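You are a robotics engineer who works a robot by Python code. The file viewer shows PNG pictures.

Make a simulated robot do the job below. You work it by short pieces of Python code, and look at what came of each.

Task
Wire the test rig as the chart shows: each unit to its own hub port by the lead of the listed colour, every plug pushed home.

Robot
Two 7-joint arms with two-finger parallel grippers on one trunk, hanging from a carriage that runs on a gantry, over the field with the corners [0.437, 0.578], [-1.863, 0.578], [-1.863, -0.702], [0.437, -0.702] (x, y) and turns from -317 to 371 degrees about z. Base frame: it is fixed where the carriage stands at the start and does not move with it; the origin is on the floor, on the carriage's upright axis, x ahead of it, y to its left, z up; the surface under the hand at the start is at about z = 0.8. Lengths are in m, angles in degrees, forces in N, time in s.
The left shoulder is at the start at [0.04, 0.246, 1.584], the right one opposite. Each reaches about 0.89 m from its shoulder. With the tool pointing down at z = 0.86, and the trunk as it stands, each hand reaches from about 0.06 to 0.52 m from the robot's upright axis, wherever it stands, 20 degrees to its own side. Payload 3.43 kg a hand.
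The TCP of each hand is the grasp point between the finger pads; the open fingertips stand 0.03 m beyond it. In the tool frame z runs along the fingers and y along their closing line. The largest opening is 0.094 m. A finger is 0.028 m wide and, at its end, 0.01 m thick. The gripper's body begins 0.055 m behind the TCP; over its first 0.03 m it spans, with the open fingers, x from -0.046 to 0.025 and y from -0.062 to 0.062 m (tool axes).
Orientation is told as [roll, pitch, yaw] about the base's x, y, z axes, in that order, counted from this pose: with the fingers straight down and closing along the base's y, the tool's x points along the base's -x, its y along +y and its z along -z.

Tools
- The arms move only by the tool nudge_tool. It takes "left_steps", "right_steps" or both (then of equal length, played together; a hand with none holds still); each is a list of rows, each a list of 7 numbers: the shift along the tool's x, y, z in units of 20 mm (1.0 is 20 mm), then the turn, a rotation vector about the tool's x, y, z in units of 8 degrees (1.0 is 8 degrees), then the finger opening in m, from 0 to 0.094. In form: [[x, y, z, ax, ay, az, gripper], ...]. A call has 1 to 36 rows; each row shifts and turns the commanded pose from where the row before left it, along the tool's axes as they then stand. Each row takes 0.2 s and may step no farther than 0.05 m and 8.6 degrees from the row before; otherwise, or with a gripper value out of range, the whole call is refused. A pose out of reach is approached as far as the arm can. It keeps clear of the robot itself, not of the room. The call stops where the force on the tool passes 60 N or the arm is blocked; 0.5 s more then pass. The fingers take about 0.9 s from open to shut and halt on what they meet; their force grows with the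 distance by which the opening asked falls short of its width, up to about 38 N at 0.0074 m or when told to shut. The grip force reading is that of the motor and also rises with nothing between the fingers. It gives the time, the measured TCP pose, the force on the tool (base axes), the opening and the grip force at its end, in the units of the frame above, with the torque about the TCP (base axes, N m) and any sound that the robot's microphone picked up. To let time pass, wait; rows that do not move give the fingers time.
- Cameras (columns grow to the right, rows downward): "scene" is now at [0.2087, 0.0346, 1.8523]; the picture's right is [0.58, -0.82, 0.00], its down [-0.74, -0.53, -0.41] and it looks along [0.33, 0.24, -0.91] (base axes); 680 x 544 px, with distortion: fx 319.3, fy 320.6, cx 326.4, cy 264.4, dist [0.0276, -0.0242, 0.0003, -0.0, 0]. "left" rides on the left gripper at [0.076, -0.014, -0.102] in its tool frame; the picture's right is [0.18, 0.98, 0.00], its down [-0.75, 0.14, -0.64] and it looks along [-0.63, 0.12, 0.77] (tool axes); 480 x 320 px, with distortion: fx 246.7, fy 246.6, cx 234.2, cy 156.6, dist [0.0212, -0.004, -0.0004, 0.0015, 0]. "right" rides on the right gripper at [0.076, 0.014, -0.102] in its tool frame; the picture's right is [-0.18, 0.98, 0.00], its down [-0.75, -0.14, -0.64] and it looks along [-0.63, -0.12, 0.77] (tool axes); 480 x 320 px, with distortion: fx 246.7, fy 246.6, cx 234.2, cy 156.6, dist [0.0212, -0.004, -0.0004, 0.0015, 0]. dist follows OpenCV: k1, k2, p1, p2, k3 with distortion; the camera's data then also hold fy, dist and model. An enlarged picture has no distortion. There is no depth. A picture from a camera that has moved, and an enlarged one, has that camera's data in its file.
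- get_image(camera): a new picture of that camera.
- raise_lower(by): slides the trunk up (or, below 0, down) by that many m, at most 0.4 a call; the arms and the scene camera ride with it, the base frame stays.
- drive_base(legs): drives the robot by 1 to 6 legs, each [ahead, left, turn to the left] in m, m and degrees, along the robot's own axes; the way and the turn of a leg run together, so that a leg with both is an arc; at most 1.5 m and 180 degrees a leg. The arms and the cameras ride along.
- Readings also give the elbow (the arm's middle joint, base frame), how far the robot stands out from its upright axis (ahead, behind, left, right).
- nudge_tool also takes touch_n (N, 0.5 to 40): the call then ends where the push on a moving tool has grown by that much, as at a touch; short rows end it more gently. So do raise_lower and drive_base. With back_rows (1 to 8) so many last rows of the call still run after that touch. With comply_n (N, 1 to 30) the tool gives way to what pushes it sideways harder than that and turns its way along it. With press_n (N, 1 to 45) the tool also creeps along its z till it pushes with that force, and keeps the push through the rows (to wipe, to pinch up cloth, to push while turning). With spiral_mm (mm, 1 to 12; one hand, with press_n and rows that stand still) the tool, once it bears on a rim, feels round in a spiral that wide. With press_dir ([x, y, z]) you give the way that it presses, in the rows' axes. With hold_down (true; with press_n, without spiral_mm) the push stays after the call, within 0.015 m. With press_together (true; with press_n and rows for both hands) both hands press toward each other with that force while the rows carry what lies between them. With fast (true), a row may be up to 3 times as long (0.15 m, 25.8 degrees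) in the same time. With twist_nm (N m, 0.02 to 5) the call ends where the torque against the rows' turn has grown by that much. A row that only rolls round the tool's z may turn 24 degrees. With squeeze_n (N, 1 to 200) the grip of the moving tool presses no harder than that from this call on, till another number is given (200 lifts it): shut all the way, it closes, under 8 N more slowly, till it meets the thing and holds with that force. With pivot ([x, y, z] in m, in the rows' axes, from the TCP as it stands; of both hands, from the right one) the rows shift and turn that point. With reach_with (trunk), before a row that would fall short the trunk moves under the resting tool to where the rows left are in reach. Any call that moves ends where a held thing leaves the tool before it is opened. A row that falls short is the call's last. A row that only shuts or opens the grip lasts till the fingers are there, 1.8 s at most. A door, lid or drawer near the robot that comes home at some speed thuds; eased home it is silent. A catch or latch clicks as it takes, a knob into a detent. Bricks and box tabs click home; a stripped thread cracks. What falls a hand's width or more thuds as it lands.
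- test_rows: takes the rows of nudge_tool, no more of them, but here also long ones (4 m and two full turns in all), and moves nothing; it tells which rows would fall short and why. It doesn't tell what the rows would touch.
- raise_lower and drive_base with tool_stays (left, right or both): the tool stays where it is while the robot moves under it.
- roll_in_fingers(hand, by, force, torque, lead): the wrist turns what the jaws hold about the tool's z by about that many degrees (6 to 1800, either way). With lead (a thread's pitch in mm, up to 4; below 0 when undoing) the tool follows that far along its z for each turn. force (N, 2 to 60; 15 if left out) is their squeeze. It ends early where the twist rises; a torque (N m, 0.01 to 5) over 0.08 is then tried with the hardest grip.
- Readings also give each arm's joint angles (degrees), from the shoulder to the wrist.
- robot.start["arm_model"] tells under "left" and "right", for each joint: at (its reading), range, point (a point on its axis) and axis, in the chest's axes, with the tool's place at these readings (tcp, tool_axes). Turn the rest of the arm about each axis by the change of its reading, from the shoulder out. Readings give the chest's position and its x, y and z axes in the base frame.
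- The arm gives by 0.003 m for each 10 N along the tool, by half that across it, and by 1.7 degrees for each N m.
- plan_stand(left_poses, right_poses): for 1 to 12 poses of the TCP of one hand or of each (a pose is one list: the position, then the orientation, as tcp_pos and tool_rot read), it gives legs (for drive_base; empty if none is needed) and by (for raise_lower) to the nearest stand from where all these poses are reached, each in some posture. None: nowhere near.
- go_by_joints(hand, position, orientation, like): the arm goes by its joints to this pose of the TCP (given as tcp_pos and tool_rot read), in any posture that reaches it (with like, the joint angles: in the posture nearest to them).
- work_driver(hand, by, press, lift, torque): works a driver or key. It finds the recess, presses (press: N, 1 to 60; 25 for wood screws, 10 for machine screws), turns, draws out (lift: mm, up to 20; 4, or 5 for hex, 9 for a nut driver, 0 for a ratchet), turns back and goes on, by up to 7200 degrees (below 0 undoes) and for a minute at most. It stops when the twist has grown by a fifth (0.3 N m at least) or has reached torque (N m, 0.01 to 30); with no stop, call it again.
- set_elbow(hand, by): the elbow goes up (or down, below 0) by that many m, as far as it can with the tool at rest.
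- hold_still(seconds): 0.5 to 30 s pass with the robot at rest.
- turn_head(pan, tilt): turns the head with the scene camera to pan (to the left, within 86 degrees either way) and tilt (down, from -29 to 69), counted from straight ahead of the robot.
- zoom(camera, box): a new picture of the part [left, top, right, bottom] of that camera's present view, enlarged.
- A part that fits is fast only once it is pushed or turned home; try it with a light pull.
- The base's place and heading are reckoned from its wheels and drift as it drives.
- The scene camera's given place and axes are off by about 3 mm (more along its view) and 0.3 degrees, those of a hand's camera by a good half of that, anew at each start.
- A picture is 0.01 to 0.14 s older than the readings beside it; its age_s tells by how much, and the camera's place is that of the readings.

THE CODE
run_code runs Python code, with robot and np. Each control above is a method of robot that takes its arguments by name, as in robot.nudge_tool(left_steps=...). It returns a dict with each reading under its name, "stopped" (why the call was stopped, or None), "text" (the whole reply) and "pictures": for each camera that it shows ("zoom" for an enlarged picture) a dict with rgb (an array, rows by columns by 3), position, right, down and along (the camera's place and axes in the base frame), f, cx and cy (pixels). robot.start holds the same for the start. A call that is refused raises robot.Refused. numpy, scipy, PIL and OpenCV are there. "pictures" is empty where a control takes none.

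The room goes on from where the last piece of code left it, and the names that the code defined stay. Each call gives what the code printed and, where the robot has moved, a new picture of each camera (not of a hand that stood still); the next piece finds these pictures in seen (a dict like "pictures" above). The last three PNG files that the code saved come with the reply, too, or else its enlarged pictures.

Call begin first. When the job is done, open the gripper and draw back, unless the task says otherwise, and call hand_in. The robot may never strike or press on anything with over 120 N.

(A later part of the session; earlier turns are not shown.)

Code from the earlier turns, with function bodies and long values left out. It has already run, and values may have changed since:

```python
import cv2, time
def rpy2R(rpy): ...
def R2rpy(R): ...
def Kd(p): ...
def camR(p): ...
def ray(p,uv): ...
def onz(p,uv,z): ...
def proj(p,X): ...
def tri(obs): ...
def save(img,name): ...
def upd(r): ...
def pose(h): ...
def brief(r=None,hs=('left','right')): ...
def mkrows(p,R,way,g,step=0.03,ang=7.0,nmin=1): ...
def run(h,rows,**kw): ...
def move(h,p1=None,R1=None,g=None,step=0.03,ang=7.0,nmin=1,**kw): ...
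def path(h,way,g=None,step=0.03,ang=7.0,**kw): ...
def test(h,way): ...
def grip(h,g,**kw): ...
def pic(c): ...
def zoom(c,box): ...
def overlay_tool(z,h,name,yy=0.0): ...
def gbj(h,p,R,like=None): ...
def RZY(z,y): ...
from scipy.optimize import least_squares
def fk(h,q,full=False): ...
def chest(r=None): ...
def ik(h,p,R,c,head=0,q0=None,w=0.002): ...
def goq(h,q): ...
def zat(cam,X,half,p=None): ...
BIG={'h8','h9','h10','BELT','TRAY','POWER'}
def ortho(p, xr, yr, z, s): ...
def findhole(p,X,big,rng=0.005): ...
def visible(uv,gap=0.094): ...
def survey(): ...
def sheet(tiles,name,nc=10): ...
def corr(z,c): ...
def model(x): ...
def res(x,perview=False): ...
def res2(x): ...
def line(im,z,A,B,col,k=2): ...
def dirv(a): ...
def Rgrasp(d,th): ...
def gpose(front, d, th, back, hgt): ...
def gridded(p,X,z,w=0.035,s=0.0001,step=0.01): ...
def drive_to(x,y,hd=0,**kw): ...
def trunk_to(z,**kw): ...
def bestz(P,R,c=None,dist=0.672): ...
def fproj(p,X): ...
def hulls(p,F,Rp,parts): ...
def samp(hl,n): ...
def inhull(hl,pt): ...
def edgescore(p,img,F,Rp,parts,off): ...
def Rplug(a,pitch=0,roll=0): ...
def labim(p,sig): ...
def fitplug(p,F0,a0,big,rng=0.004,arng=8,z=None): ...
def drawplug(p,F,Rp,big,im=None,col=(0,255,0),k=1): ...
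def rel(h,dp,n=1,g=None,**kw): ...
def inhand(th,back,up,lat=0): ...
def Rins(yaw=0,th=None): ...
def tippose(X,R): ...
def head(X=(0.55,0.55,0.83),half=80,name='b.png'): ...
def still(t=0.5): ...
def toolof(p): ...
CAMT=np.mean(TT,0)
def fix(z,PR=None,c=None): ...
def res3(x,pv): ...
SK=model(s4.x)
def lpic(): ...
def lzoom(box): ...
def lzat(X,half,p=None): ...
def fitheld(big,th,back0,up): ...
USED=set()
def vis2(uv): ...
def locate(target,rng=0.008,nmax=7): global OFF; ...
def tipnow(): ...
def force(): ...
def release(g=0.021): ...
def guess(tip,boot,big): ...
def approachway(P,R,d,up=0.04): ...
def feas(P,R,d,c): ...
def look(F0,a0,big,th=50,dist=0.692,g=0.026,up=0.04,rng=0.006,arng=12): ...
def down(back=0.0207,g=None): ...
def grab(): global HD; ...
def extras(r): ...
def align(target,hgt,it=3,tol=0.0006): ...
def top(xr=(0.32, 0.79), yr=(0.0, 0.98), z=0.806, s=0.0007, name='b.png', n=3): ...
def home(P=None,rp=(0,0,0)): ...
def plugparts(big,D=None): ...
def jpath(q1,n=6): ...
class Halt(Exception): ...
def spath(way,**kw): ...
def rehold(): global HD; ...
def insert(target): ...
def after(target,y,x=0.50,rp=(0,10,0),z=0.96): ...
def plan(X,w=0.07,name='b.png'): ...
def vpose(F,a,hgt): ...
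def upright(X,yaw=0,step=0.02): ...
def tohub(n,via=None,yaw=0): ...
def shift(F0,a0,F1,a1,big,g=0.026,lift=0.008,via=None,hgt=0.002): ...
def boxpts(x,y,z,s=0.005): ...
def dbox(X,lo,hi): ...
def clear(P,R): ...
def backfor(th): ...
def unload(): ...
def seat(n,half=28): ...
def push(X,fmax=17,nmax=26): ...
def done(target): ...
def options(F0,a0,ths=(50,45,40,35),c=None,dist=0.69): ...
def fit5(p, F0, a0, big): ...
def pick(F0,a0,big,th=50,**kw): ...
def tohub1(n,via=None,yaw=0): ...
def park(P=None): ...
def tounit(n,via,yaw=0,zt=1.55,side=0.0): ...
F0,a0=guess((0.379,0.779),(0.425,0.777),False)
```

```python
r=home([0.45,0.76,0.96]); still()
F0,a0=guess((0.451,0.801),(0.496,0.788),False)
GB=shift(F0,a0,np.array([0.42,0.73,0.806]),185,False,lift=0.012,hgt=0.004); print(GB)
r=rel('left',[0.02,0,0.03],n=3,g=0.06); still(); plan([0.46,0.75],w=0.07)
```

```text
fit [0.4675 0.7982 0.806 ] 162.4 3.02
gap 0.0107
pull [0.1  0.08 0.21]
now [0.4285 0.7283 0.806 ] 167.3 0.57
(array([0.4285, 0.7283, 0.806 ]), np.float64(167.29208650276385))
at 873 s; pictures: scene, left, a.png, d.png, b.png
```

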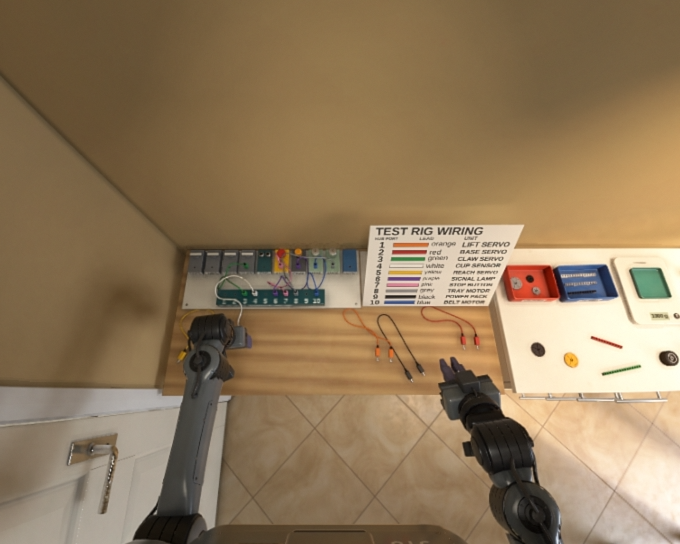

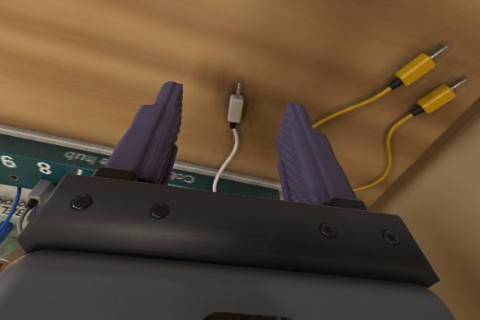

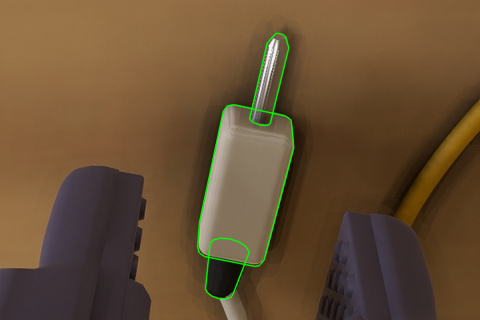

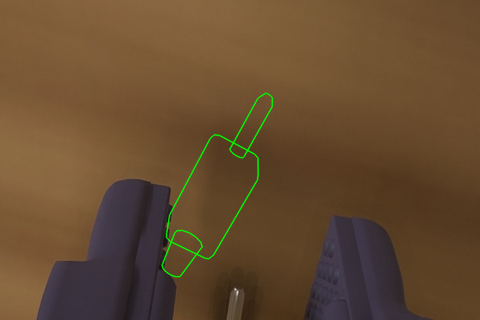

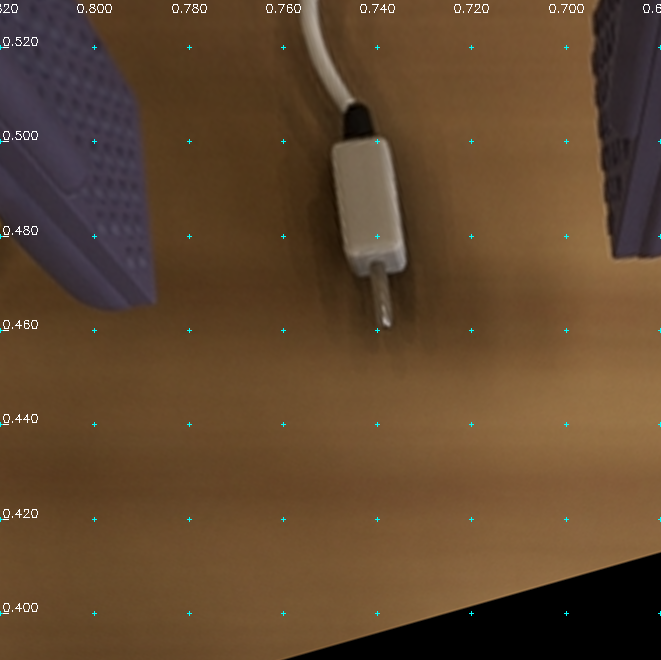

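```python
F0,a0=guess((0.4605,0.738),(0.5075,0.7445),False)
GB=shift(F0,a0,np.array([0.37,0.55,0.806]),215,False,lift=0.06,hgt=0.002); print(GB)
park([0.36,0.40,1.02]); im=top(yr=(0.45,0.97),n=3)
```

```text
fit [0.4751 0.7403 0.806 ] 187.7 2.79
gap 0.0111
pull [-0.21 -0.07 -0.26]
now [0.378 0.549 0.806] 206.3 0.6
(array([0.378, 0.549, 0.806]), np.float64(206.3134554628002))
at 900 s; pictures: scene, left, a.png, d.png, b.png
```

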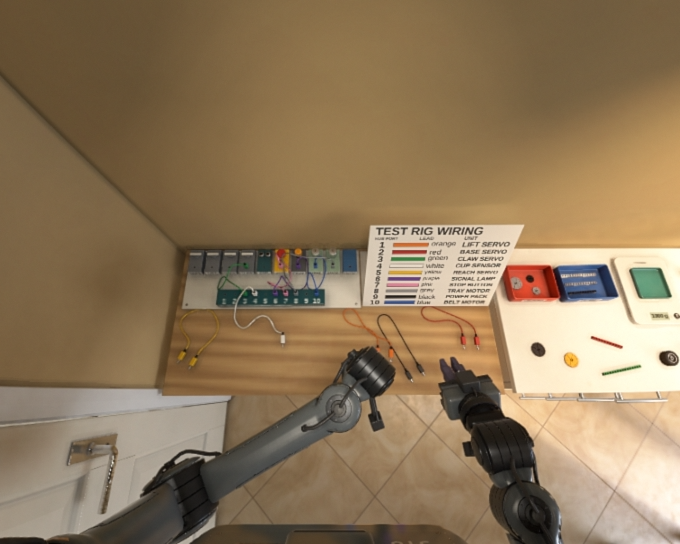

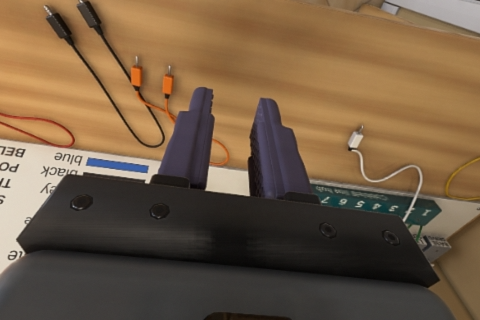

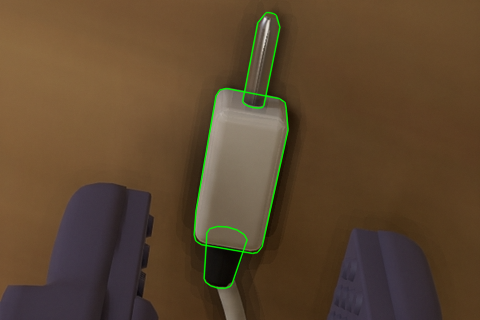

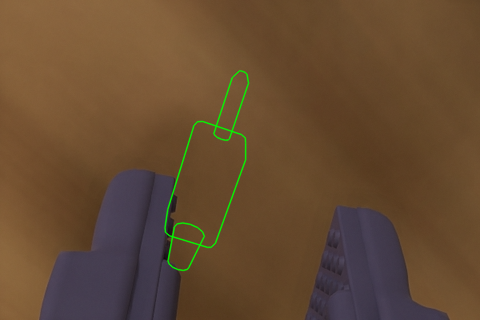

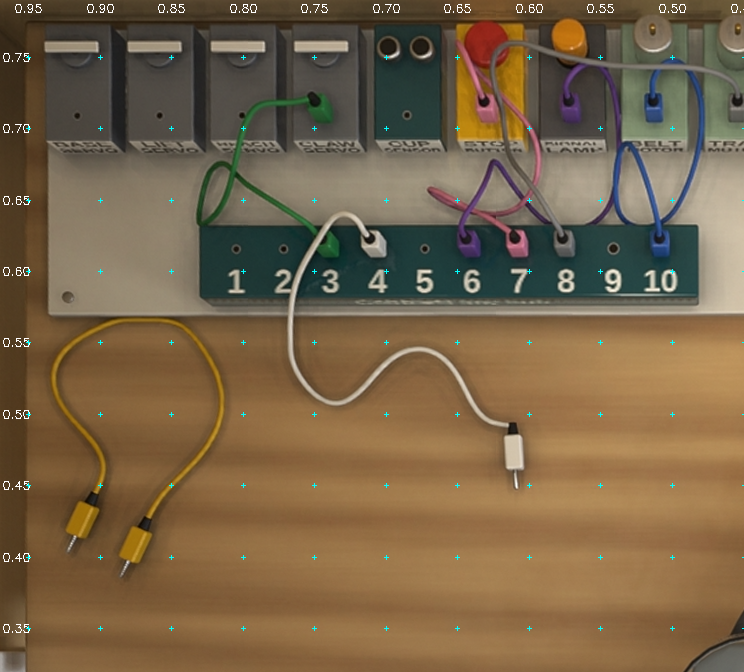

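```python
r=home([0.45,0.62,0.96]); still()
F0,a0=guess((0.448,0.6085),(0.494,0.611),False)
GB=shift(F0,a0,np.array([0.375,0.66,0.806]),200,False,lift=0.012,hgt=0.004); print(GB)
r=rel('left',[0.02,0,0.03],n=3,g=0.06); still(); plan([0.42,0.67],w=0.07)
```

```text
fit [0.464 0.611 0.806] 183.3 2.85
gap 0.0107
pull [ 0.34 -0.16  0.24]
now [0.3731 0.657  0.806 ] 199.8 2.76
(array([0.3731, 0.657 , 0.806 ]), np.float64(199.75101623506964))
at 919 s; pictures: scene, left, a.png, d.png, b.png
```

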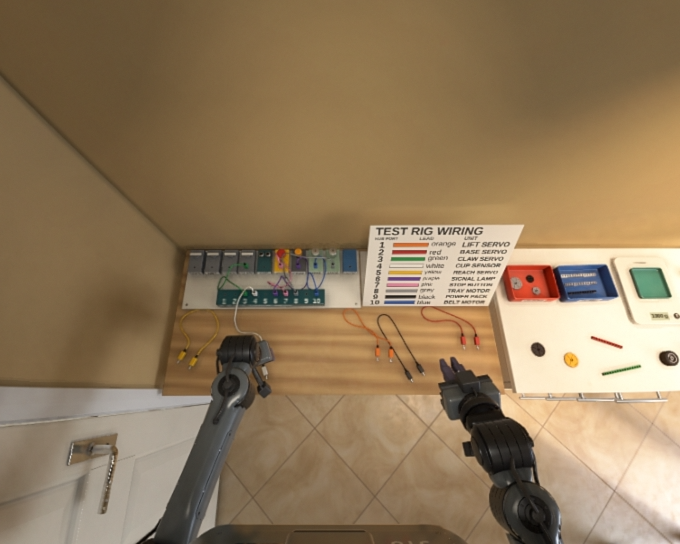

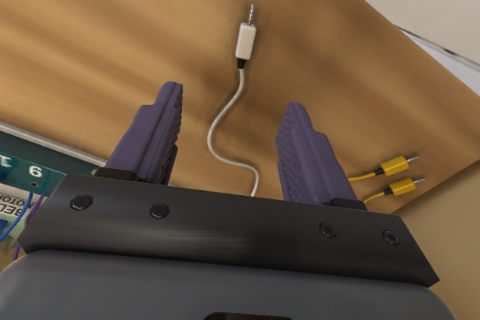

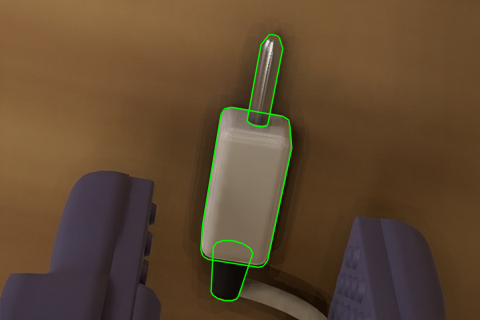

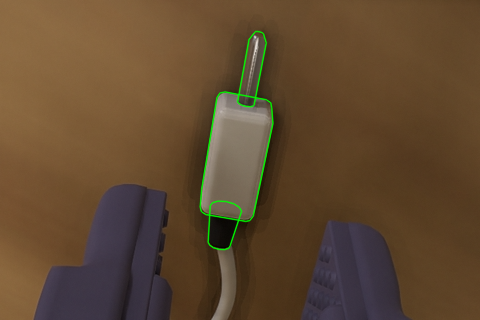

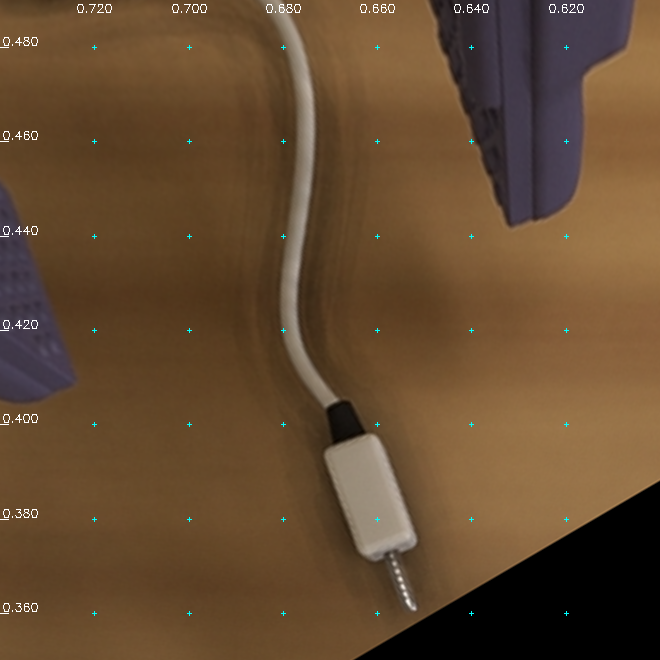

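```python
pick(GB[0],GB[1],False,th=50)
tounit('CUP',[0.54,0.68,0.99])
```

```text
left p [0.4075 0.6681 0.87  ] rot [-0.1, 50.1, 19.8] F [-0.17, 0.05, 0.07] M [-0.01, 0.02, -0.01] gap 0.026 0.0 q [18.5, -4.9, 14.1, 32.0, 3.7, -98.4, 8.4] elb [0.2904, 0.7012, 1.2499]
  base [0.1142, 0.4781, -0.3] chest [0.1132, 0.4772, 1.5622] t 922.4 STOP: None
   stops so far 2
fit [0.3726 0.6575 0.806 ] 199.8 2.64
{'hub': 65, 'units': 125, 'tops': 138, 'plugs': 48, 'chart': 281, 'wall': 181}
corner [0.3899 0.6658 0.8002] F [-0.02  0.12  0.46] touch
fit [0.3714 0.6584 0.8062] 199.7 2.59 back 19.9 side -0.7
gap 0.0107 38.4 [0.21 0.1  0.03]
gap 0.0107 [-0.08 -0.25  0.01] th 50.10007296603104
held: back 20.6 lat 0.2 score 0.73
tip min z on the way 0.835
left p [0.6764 0.6806 0.8994] rot [-0.1, -40.2, 0.6] F [-0.41, 0.11, -0.09] M [-0.03, 0.03, 0.03] gap 0.0107 37.8 q [11.8, 5.3, -20.2, 53.0, 5.9, -24.5, 18.3] elb [0.2541, 0.7419, 1.236]
  base [0.1142, 0.4781, -0.3] chest [0.1153, 0.477, 1.5626] t 942.7 STOP: None
   stops so far 2
held: back 20.5 lat 0.1 score 0.85
at 943 s; pictures: scene, right, left, c.png, a.png, b.png
```

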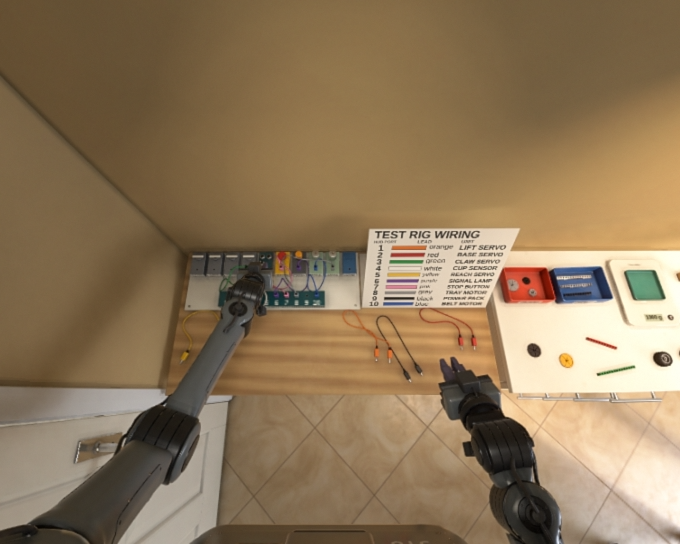

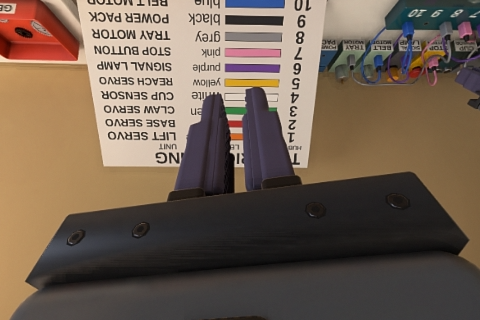

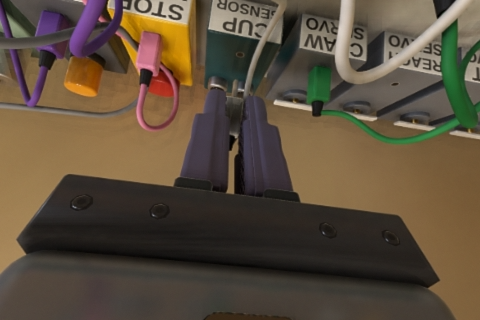

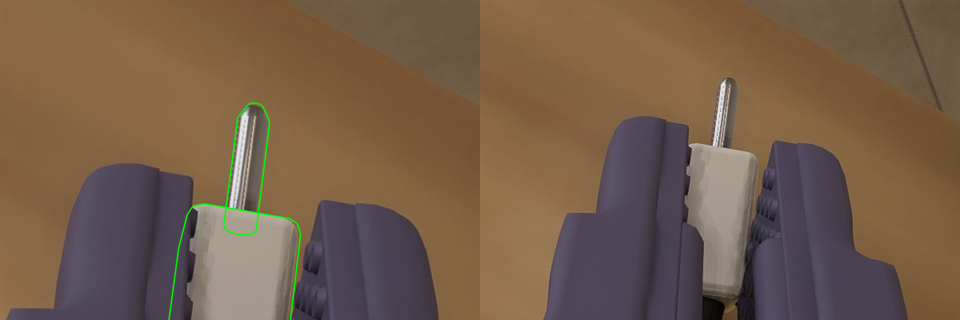

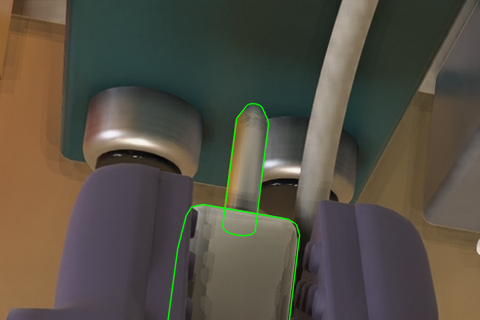

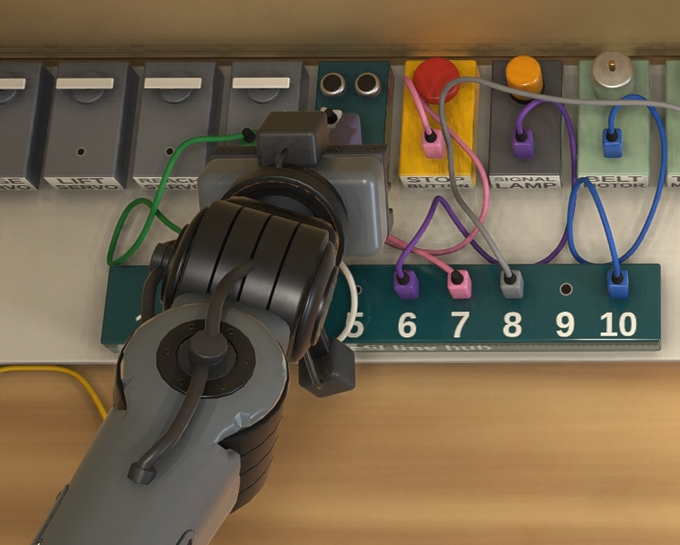

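```python
if insert('CUP'):
    done('CUP'); spath([([0.50,0.66,1.02],rpy2R([0,-15,0]))]); park([0.36,0.52,1.02]); im=top(yr=(0.55,0.97),n=2)
```

```text
located by [('CUP', 4.23), ('LIFT', 0.11)] OFF [-13.2646  -1.6753   3.625 ]
  err mm [-11.4484  -0.8682  -6.5935]
located by [('REACH', 0.0)] OFF [-1.9927 -0.8037 -0.    ]
  err mm [ 9.6029 -0.3033 -6.9854]
located by [('CUP', 0.49), ('LIFT', 0.14)] OFF [-2.1637  0.4305 -0.942 ]
  err mm [2.1337 0.2953 0.0574]
located by [('CUP', 0.0)] OFF [-0.3824 -1.2331 -0.    ]
  err mm [-0.5868 -0.0328  0.4146]
tip-X [-1.2288  2.2337 -0.3709] [ 0.25 -0.38  0.72]
2.0:(1,-0,1) 3.1:(2,-0,1) 4.6:(-0,-0,3) 5.9:(-0,0,3) 8.0:(-0,0,3) 7.7:(-1,0,6) 11.0:(-3,1,9) 11.3:(-3,0,9) 11.9:(-2,0,8) 13.8:(-3,0,10)* 14.2:(-4,1,11) 15.0:(-5,1,14) 15.1:(-8,1,21)
heard [('heard', 'snap')] depth 15.1 of 14.0 gap 0.0107
OK
unloaded [1.58 1.23 2.61]
located by [('REACH', 0.0)] OFF [ 0.5176 -0.3331 -0.    ]
at 973 s; pictures: scene, left, a.png, c.png, b.png
```

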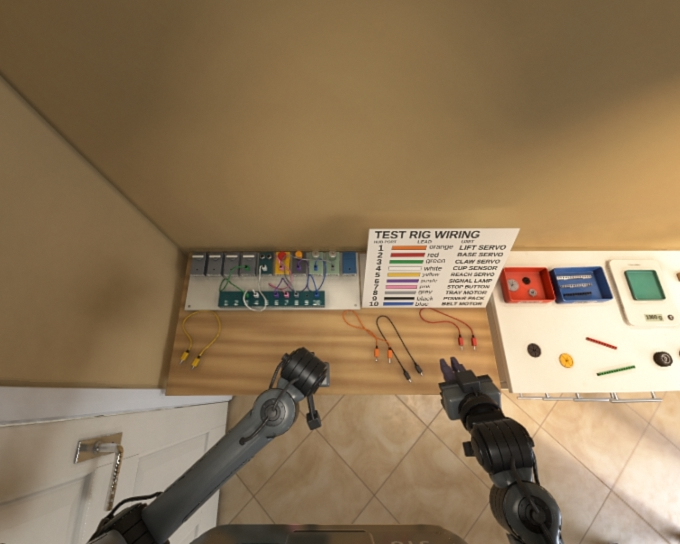

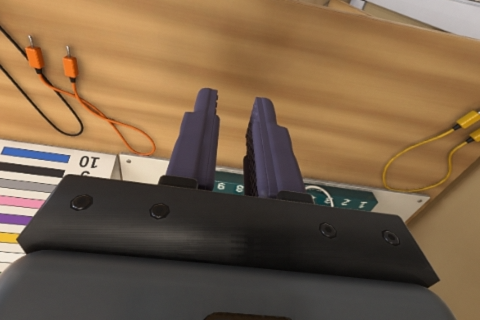

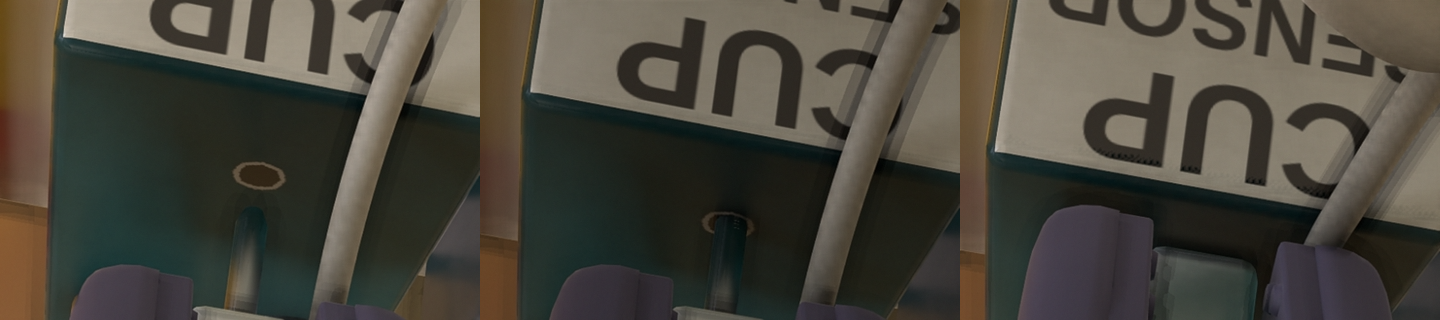

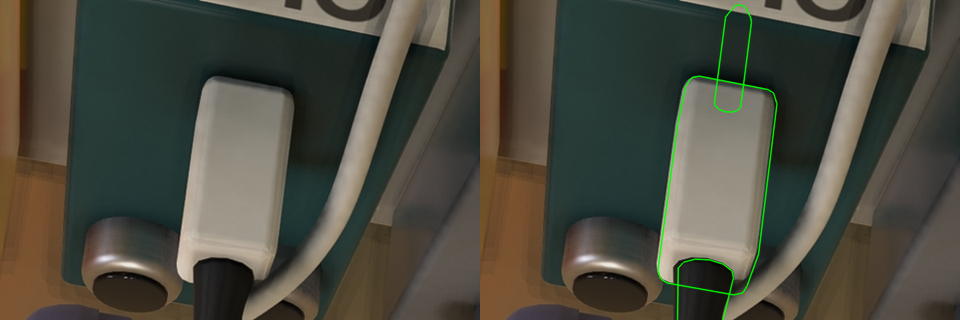

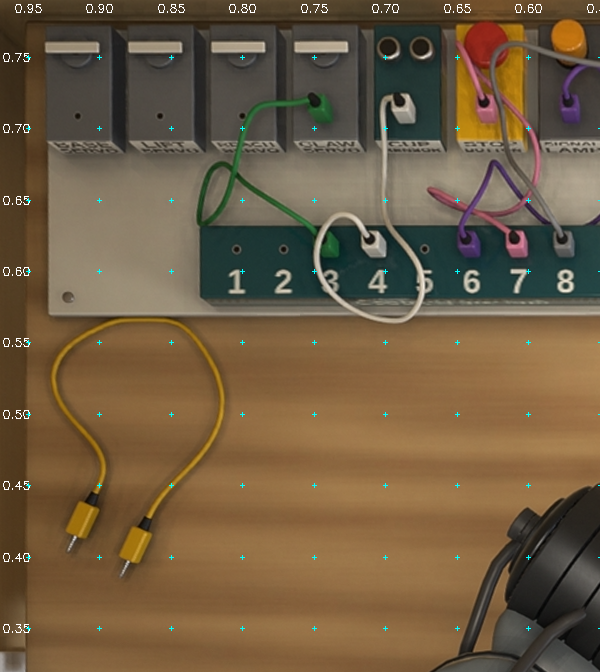

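```python
OFF0=np.array([-0.0002,-0.0001,0.0]); OFF=OFF0.copy()
def locate(target,rng=0.005,nmax=7):
    global OFF
    p=lpic(); raw=pic('left'); obs=[]; tiles=[]
    # the camera's own reading is a second, independent reading of the pose
    P,R=p['PR']; dev=raw['position']-(P+R@CAMT); pri=OFF0-dev*0.35
    cand=[n for n in sorted(SK,key=lambda n:np.linalg.norm(SK[n]-SK[target])) if n not in USED and (SK[n]+pri-p['position'])@p['along']>0.04 and vis2(proj(p,SK[n]+pri))][:nmax]
    for n in cand:
        X=SK[n]+pri; z=lzat(X,40,p); Xn,sc,im=findhole(z,X,n in BIG,rng)
        im=cv2.resize(im,(120,120),interpolation=cv2.INTER_AREA); cv2.putText(im,'%s %d'%(n,sc),(1,10),0,0.35,(255,255,0)); tiles.append(im)
        if sc>14: obs.append((n,z,proj(z,Xn)))
    def f(o,ob):
        return np.r_[np.concatenate([(proj(z,SK[n]+o)-uv)/z['f']*np.linalg.norm(SK[n]-z['position'])/0.00015 for n,z,uv in ob]),(o-pri)/PRI]
    import itertools
    best=None
    for k in range(len(obs),0,-1):
        for ob in itertools.combinations(obs,k):
            s=least_squares(f,pri,args=(ob,),x_scale=0.001); c=2*s.cost+12*(len(obs)-k)+(0 if any(o[0]==target for o in ob) or target in USED else 6)
            if best is None or c<best[0]: best=(c,ob,s)
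        if best[0]<12*(len(obs)-k+1): break
    if best is None: print('no holes'); OFF=pri; return SK[target]+pri,tiles
    c,ob,s=best; OFF=s.x; X=SK[target]+OFF; e=np.linalg.norm(s.fun[:-3].reshape(-1,2),axis=1)*0.15
    for n,z,uv in ob:
        if n==target:
            v=ray(z,uv); X=z['position']+v*((X-z['position'])@v)
    print('located by',[(o[0],round(float(a),2)) for o,a in zip(ob,e)],'of',len(cand),'OFF',OFF*1000)
    return X,tiles
PRI=np.array([0.001,0.001,0.0007])
EXTRA=[0.0]
def backfor(th): return 0.028*np.cos(np.radians(th))+0.0028+EXTRA[0]
r=home([0.44,0.80,0.96]); still(); brief(hs=['left'])
F0,a0=guess((0.404,0.921),(0.445,0.900),False); options(F0,a0,ths=(50,45))
EXTRA[0]=0.002
pick(F0,a0,False,th=48)
```

```text
left p [0.4405 0.7991 0.9603] rot [0.0, 0.1, -0.1] F [-0.16, 0.07, 0.06] M [-0.03, 0.01, 0.0] gap 0.0203 0.0 q [-14.8, -3.1, 15.8, 97.7, -8.7, -82.5, -7.3] elb [0.1009, 0.7122, 1.2267]
  base [0.1142, 0.4781, -0.3] chest [0.1153, 0.477, 1.5625] t 976.4 STOP: None
   stops so far 2
50 [0.1153 0.477  1.4878] {'hub': 47, 'units': 100, 'tops': 108, 'plugs': 73, 'chart': 423, 'wall': 30} [ 23.  15. -15.  31. -11. -97. -16.] every row is in reach
45 [0.1153 0.477  1.5083] {'hub': 56, 'units': 117, 'tops': 124, 'plugs': 88, 'chart': 432, 'wall': 28} [ 22.  15. -13.  31. -10. -91. -16.] every row is in reach
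left p [0.445  0.8992 0.8705] rot [-0.2, 48.0, -27.2] F [-0.17, 0.0, -0.55] M [-0.04, -0.04, -0.01] gap 0.0257 0.0 q [22.9, 14.4, -14.6, 29.1, -7.4, -93.6, -18.7] elb [0.3097, 0.7977, 1.2481]
  base [0.1142, 0.4781, -0.3] chest [0.1143, 0.4776, 1.5407] t 980.5 STOP: None
   stops so far 2
fit [0.4178 0.9192 0.806 ] 154.7 2.71
{'hub': 48, 'units': 102, 'tops': 109, 'plugs': 84, 'chart': 433, 'wall': 24}
corner [0.4379 0.9109 0.7998] F [ 0.44  0.12 -0.1 ] touch
fit [0.4168 0.9204 0.8058] 155.5 2.56 back 23.1 side -0.3
gap 0.0107 37.6 [-0.17  0.27  0.03]
gap 0.0107 [ 0.24  0.38 -0.1 ] th 48.101252778122856
held: back 23.1 lat -0.3 score 0.62
at 989 s; pictures: scene, right, left, a.png, b.png, c.png
```

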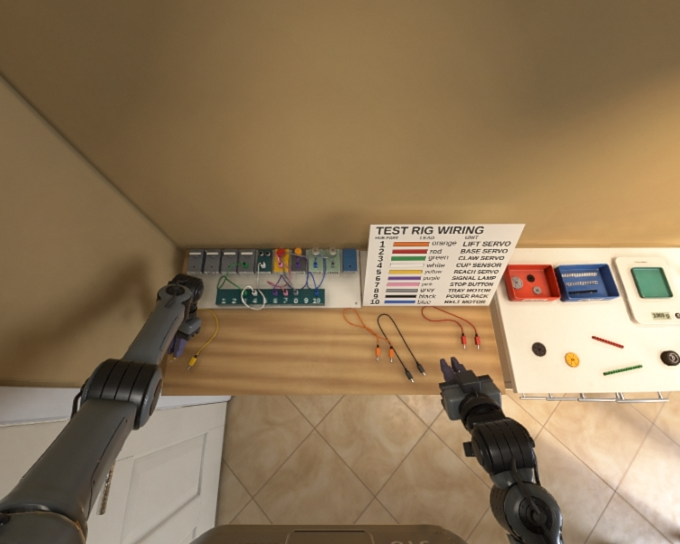

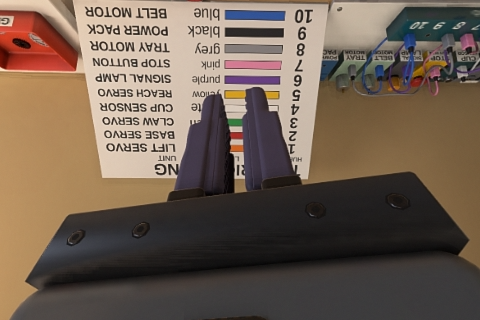

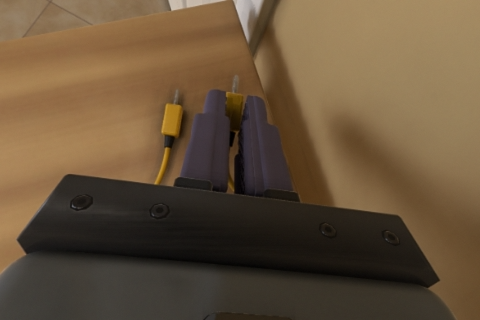

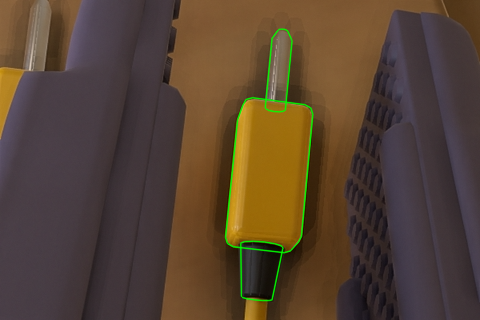

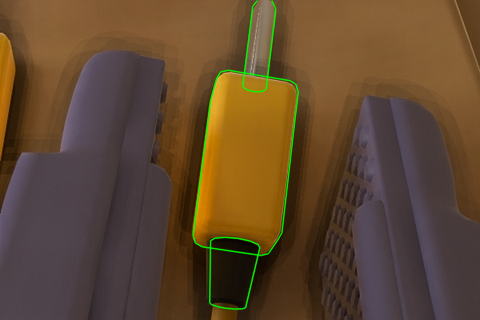

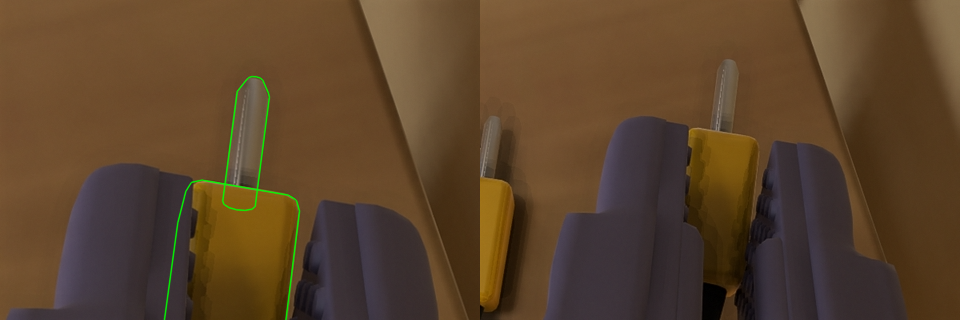

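```python
def hang(via,top_):
    upright(via); r=trunk_to(1.62); still()
    spath([tippose(top_,Rins())],step=0.012,ang=5); still(1.0); brief(hs=['left'])
hang([0.49,0.82,0.95],[0.48,0.78,1.15])
r=drive_to(0.11,0.36,0); still(1.5); brief(hs=['left'])
HZ=head(np.r_[tipnow()[:2],0.92],75,'b.png')
```

```text
tip min z on the way 0.825
left p [0.4542 0.78   1.2007] rot [0.2, -42.0, 0.0] F [-0.05, -0.07, -0.21] M [-0.03, 0.03, 0.0] gap 0.0107 38.0 q [-34.4, -8.7, 22.1, 133.3, -32.8, -52.9, 13.6] elb [-0.0125, 0.6835, 1.3282]
  base [0.1142, 0.4781, -0.3] chest [0.1131, 0.4772, 1.6213] t 1001.9 STOP: None
   stops so far 2
left p [0.449  0.6648 1.2012] rot [0.3, -42.0, 0.3] F [0.23, -0.11, -0.3] M [0.0, 0.03, 0.02] gap 0.0107 37.5 q [-34.5, -8.7, 22.1, 133.4, -32.9, -52.9, 13.7] elb [-0.0176, 0.5685, 1.3261]
  base [0.1122, 0.3597, 0.2] chest [0.1102, 0.3614, 1.6214] t 1005.0 STOP: None
   stops so far 2
at 1005 s; pictures: scene, right, left, b.png
```

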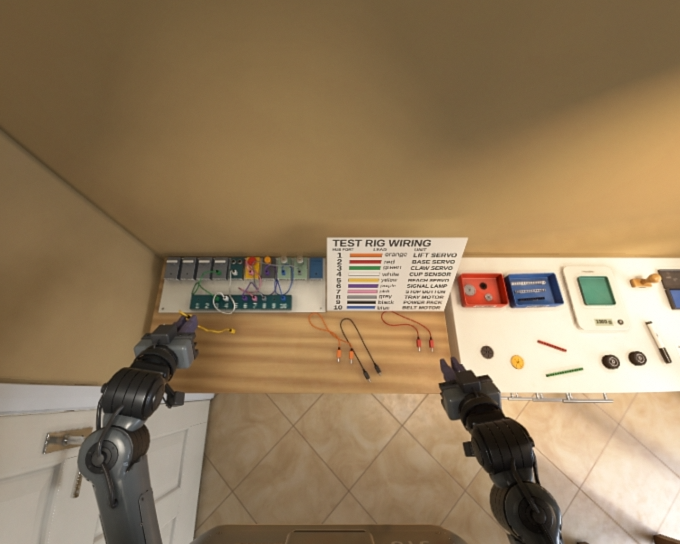

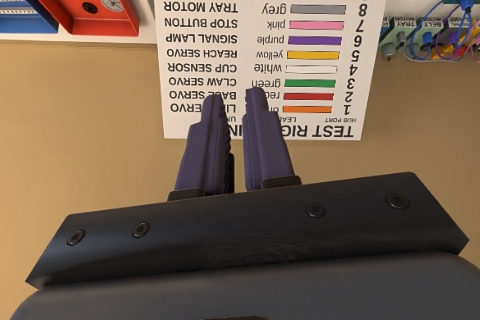

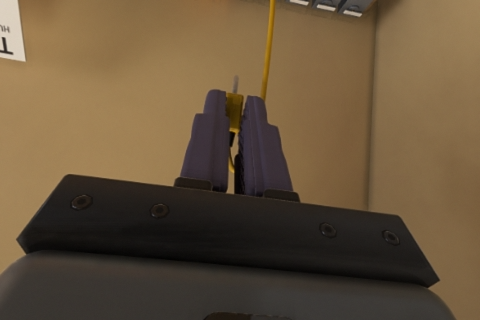

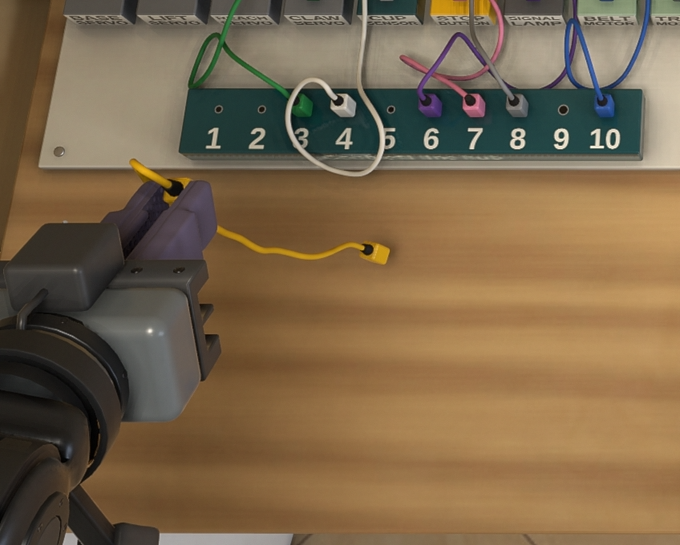

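```python
print(onz(HZ,(376,253),0.88))
spath([tippose([0.42,0.66,1.14],Rins()),tippose([0.365,0.66,1.11],Rins())],step=0.008,ang=5); still(1.5)
spath([tippose([0.38,0.66,1.08],Rins()),tippose([0.44,0.66,1.04],Rins()),tippose([0.50,0.66,0.98],Rins())],step=0.008,ang=5); still(); brief(hs=['left'])
trunk_to(1.55,tool_stays='left'); still()
X=SK['h5']+OFF0
spath([tippose([0.57,0.665,0.93],Rins()),tippose(X+[0,0,0.06],Rins()),tippose(X+[0,0,0.018],Rins())],step=0.01); still(); brief(hs=['left'])
save(rehold(),'a.png'); HZ=head((0.55,0.67,0.83),75,'b.png')
```

```text
[0.4939 0.6535 0.88  ]
left p [0.4748 0.6618 1.0317] rot [-0.4, -41.9, 0.3] F [0.32, -0.14, 0.14] M [0.0, 0.06, 0.01] gap 0.0107 38.5 q [-26.7, -6.9, 16.5, 100.8, -15.7, -31.7, -4.0] elb [0.025, 0.5724, 1.305]
  base [0.1122, 0.3597, 0.2] chest [0.1105, 0.361, 1.621] t 1019.7 STOP: None
   stops so far 2
left p [0.5849 0.6684 0.902 ] rot [0.1, -41.9, -0.2] F [-0.03, -0.41, -0.12] M [-0.05, 0.05, -0.02] gap 0.0107 37.8 q [-6.0, -2.4, 14.6, 73.9, -10.3, -26.3, -7.3] elb [0.1422, 0.5997, 1.2067]
  base [0.1122, 0.3597, 0.2] chest [0.1098, 0.3605, 1.5509] t 1026.6 STOP: None
   stops so far 2
held: back 23.1 lat -0.1 score 0.83
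at 1027 s; pictures: scene, right, left, a.png, b.png
```

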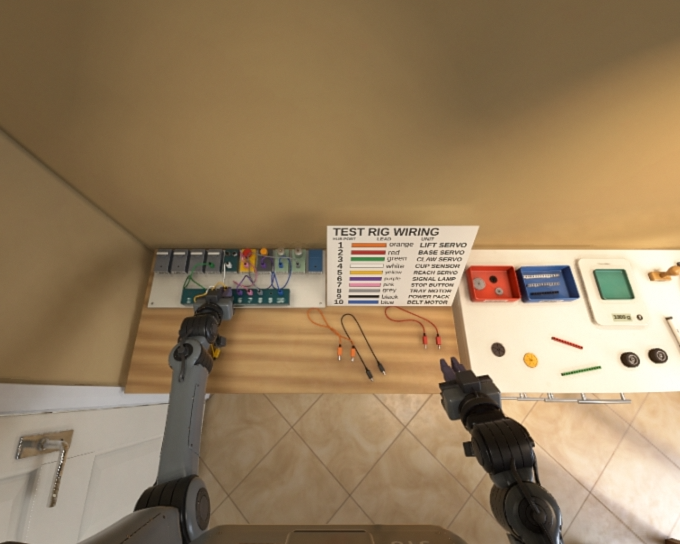

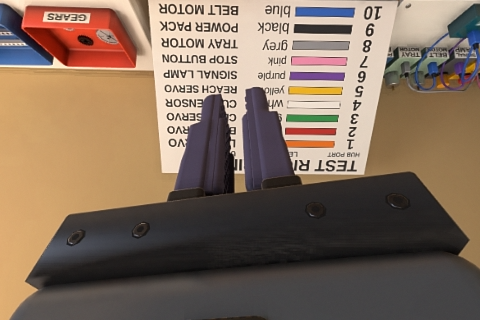

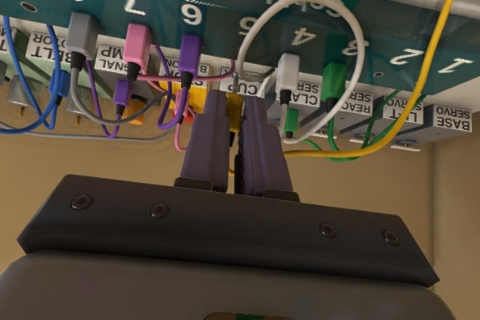

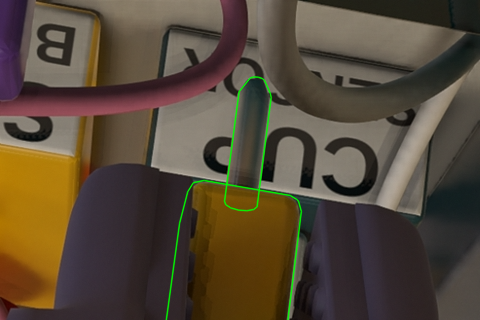

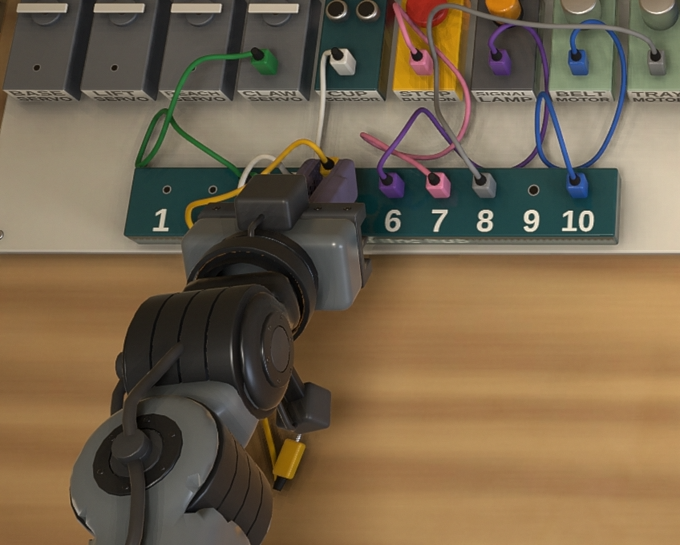

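```python
im0=lzoom([174,25,294,105])['rgb']
spath([tippose(X+[0,-0.005,0.018],Rins()),tippose(X+[0,-0.005,0.005],Rins())],step=0.004,touch_n=4); still()
im1=lzoom([174,25,294,105])['rgb']; print(force())
X,T=locate('h5'); print((X-tipnow())*1000); sheet(T,'b.png',7)
save(np.hstack([im0,im1]),'a.png')
```

```text
[-0.1  -0.27 -0.06]
located by [('h2', 0.19), ('REACH', 0.21), ('LIFT', 0.12), ('BASE', 0.12)] of 7 OFF [-0.1382 -0.7978 -0.2746]
[-0.424   7.249  -4.9131]
at 1029 s; pictures: scene, left, b.png, a.png
```

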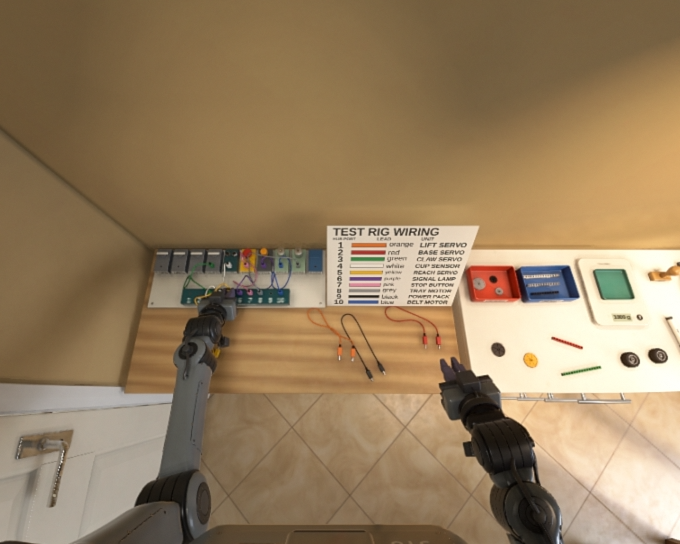

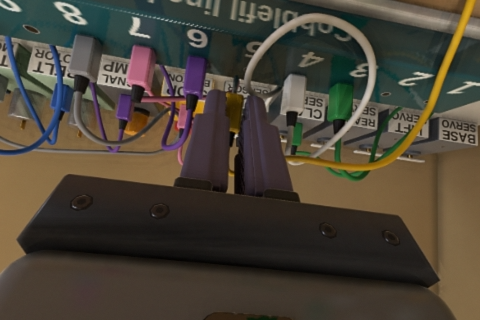

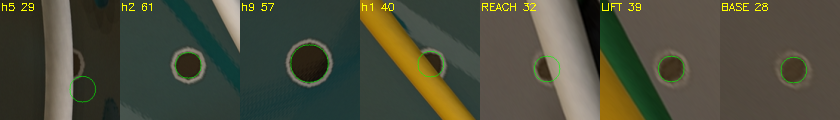

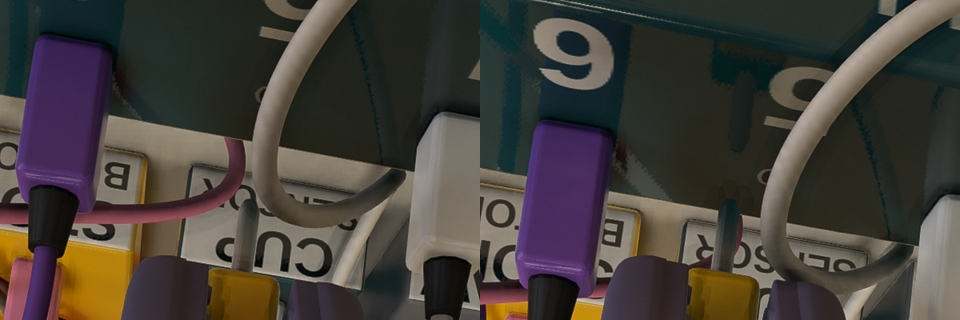

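```python
import itertools
def locate(target,rng=0.005,nmax=7):
    global OFF
    p=lpic(); raw=pic('left'); obs=[]; tiles=[]
    P,R=p['PR']; dev=raw['position']-(P+R@CAMT); pri=OFF0-dev*0.35
    cand=[n for n in sorted(SK,key=lambda n:np.linalg.norm(SK[n]-SK[target])) if n not in USED and (SK[n]+pri-p['position'])@p['along']>0.04 and vis2(proj(p,SK[n]+pri))][:nmax]
    for n in cand:
        X=SK[n]+pri; z=lzat(X,40,p); Xn,sc,im=findhole(z,X,n in BIG,rng)
        im=cv2.resize(im,(120,120),interpolation=cv2.INTER_AREA); cv2.putText(im,'%s %d'%(n,sc),(1,10),0,0.35,(255,255,0)); tiles.append(im)
        if sc>14: z=dict(z); z['_R']=camR(z); obs.append((n,z,proj(z,Xn)))
    T0=SK[target]
    def pos(n,o): return SK[n]+o[:3]+np.cross(o[3:],SK[n]-T0)
    def f(o,ob):
        return np.r_[np.concatenate([(fproj(z,pos(n,o)[None])[0]-uv)/z['f']*np.linalg.norm(SK[n]-z['position'])/0.00012 for n,z,uv in ob]),(o[:3]-pri)/PRI,o[3:]/0.002]
    best=None
    for k in range(len(obs),0,-1):
        for ob in itertools.combinations(obs,k):
            s=least_squares(f,np.r_[pri,0,0,0],args=(ob,),x_scale=0.001); c=2*s.cost+12*(len(obs)-k)+(0 if any(o[0]==target for o in ob) or target in USED else 4)
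            if best is None or c<best[0]: best=(c,ob,s)
        if best[0]<12*(len(obs)-k+1): break
    if best is None: print('no holes'); OFF=pri; return SK[target]+pri,tiles
    c,ob,s=best; OFF=s.x[:3]; X=SK[target]+OFF; e=np.linalg.norm(s.fun[:-6].reshape(-1,2),axis=1)*0.12
    for n,z,uv in ob:
        if n==target:
            v=ray(z,uv); X=z['position']+v*((X-z['position'])@v)
    print('located by',[(o[0],round(float(a),2)) for o,a in zip(ob,e)],'of',len(cand),'OFF',np.round(OFF*1000,1))
    return X,tiles
if insert('h5'):
    done('h5'); park([0.36,0.45,1.02]); im=top(yr=(0.45,0.97),n=3)
```

```text
located by [('h2', 0.14), ('h1', 0.17), ('REACH', 0.16), ('LIFT', 0.17), ('BASE', 0.1)] of 7 OFF [ 1.  -0.3 -0.7]
  err mm [ 0.7302  7.7172 -1.3504]
located by [('h2', 0.08), ('h9', 0.04), ('h1', 0.05), ('REACH', 0.05), ('LIFT', 0.27), ('BASE', 0.12)] of 7 OFF [-0.5  0.8  0.4]
  err mm [-1.6666 -1.1555  1.055 ]
located by [('h2', 0.06), ('h9', 0.01), ('h1', 0.03), ('REACH', 0.09), ('LIFT', 0.26), ('BASE', 0.13)] of 7 OFF [ 0.2 -1.3  0.4]
  err mm [-0.7564 -0.1584  0.0797]
located by [('h2', 0.06), ('h9', 0.01), ('h1', 0.02), ('REACH', 0.1), ('LIFT', 0.24), ('BASE', 0.1)] of 7 OFF [ 0.6 -0.9 -0. ]
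  err mm [ 0.312  -0.1216  0.1146]
STOPPED stopped in row 6 (left hand): the force on the tool changed by as much as was asked; the commanded pose now lies on the row's line, as far along as the tool got
tip-X [-0.7121  1.7711 -0.7145] [-0.69 -0.38  0.5 ]
1.7:(-0,-1,1) 4.0:(-0,-1,1) 4.4:(-0,-1,3) 5.2:(-1,-0,4) 7.7:(0,-0,3) 8.2:(-1,-1,4) 8.7:(-2,-2,6) 9.2:(-4,-1,8) 9.1:(-4,-1,10) 12.3:(-3,-1,8) 13.7:(-3,-1,8)* 13.7:(-5,-1,13) 13.8:(-5,-2,15) 13.8:(-8,-1,17)
heard [('heard', 'snap')] depth 13.8 of 14.0 gap 0.0107
OK
unloaded [1.53 0.11 1.95]
located by [('h2', 0.21), ('h9', 0.07), ('h1', 0.24), ('REACH', 0.36), ('LIFT', 0.17), ('BASE', 0.15)] of 6 OFF [ 0.4 -1.1 -0.5]
at 1060 s; pictures: scene, left, a.png, c.png, b.png
```

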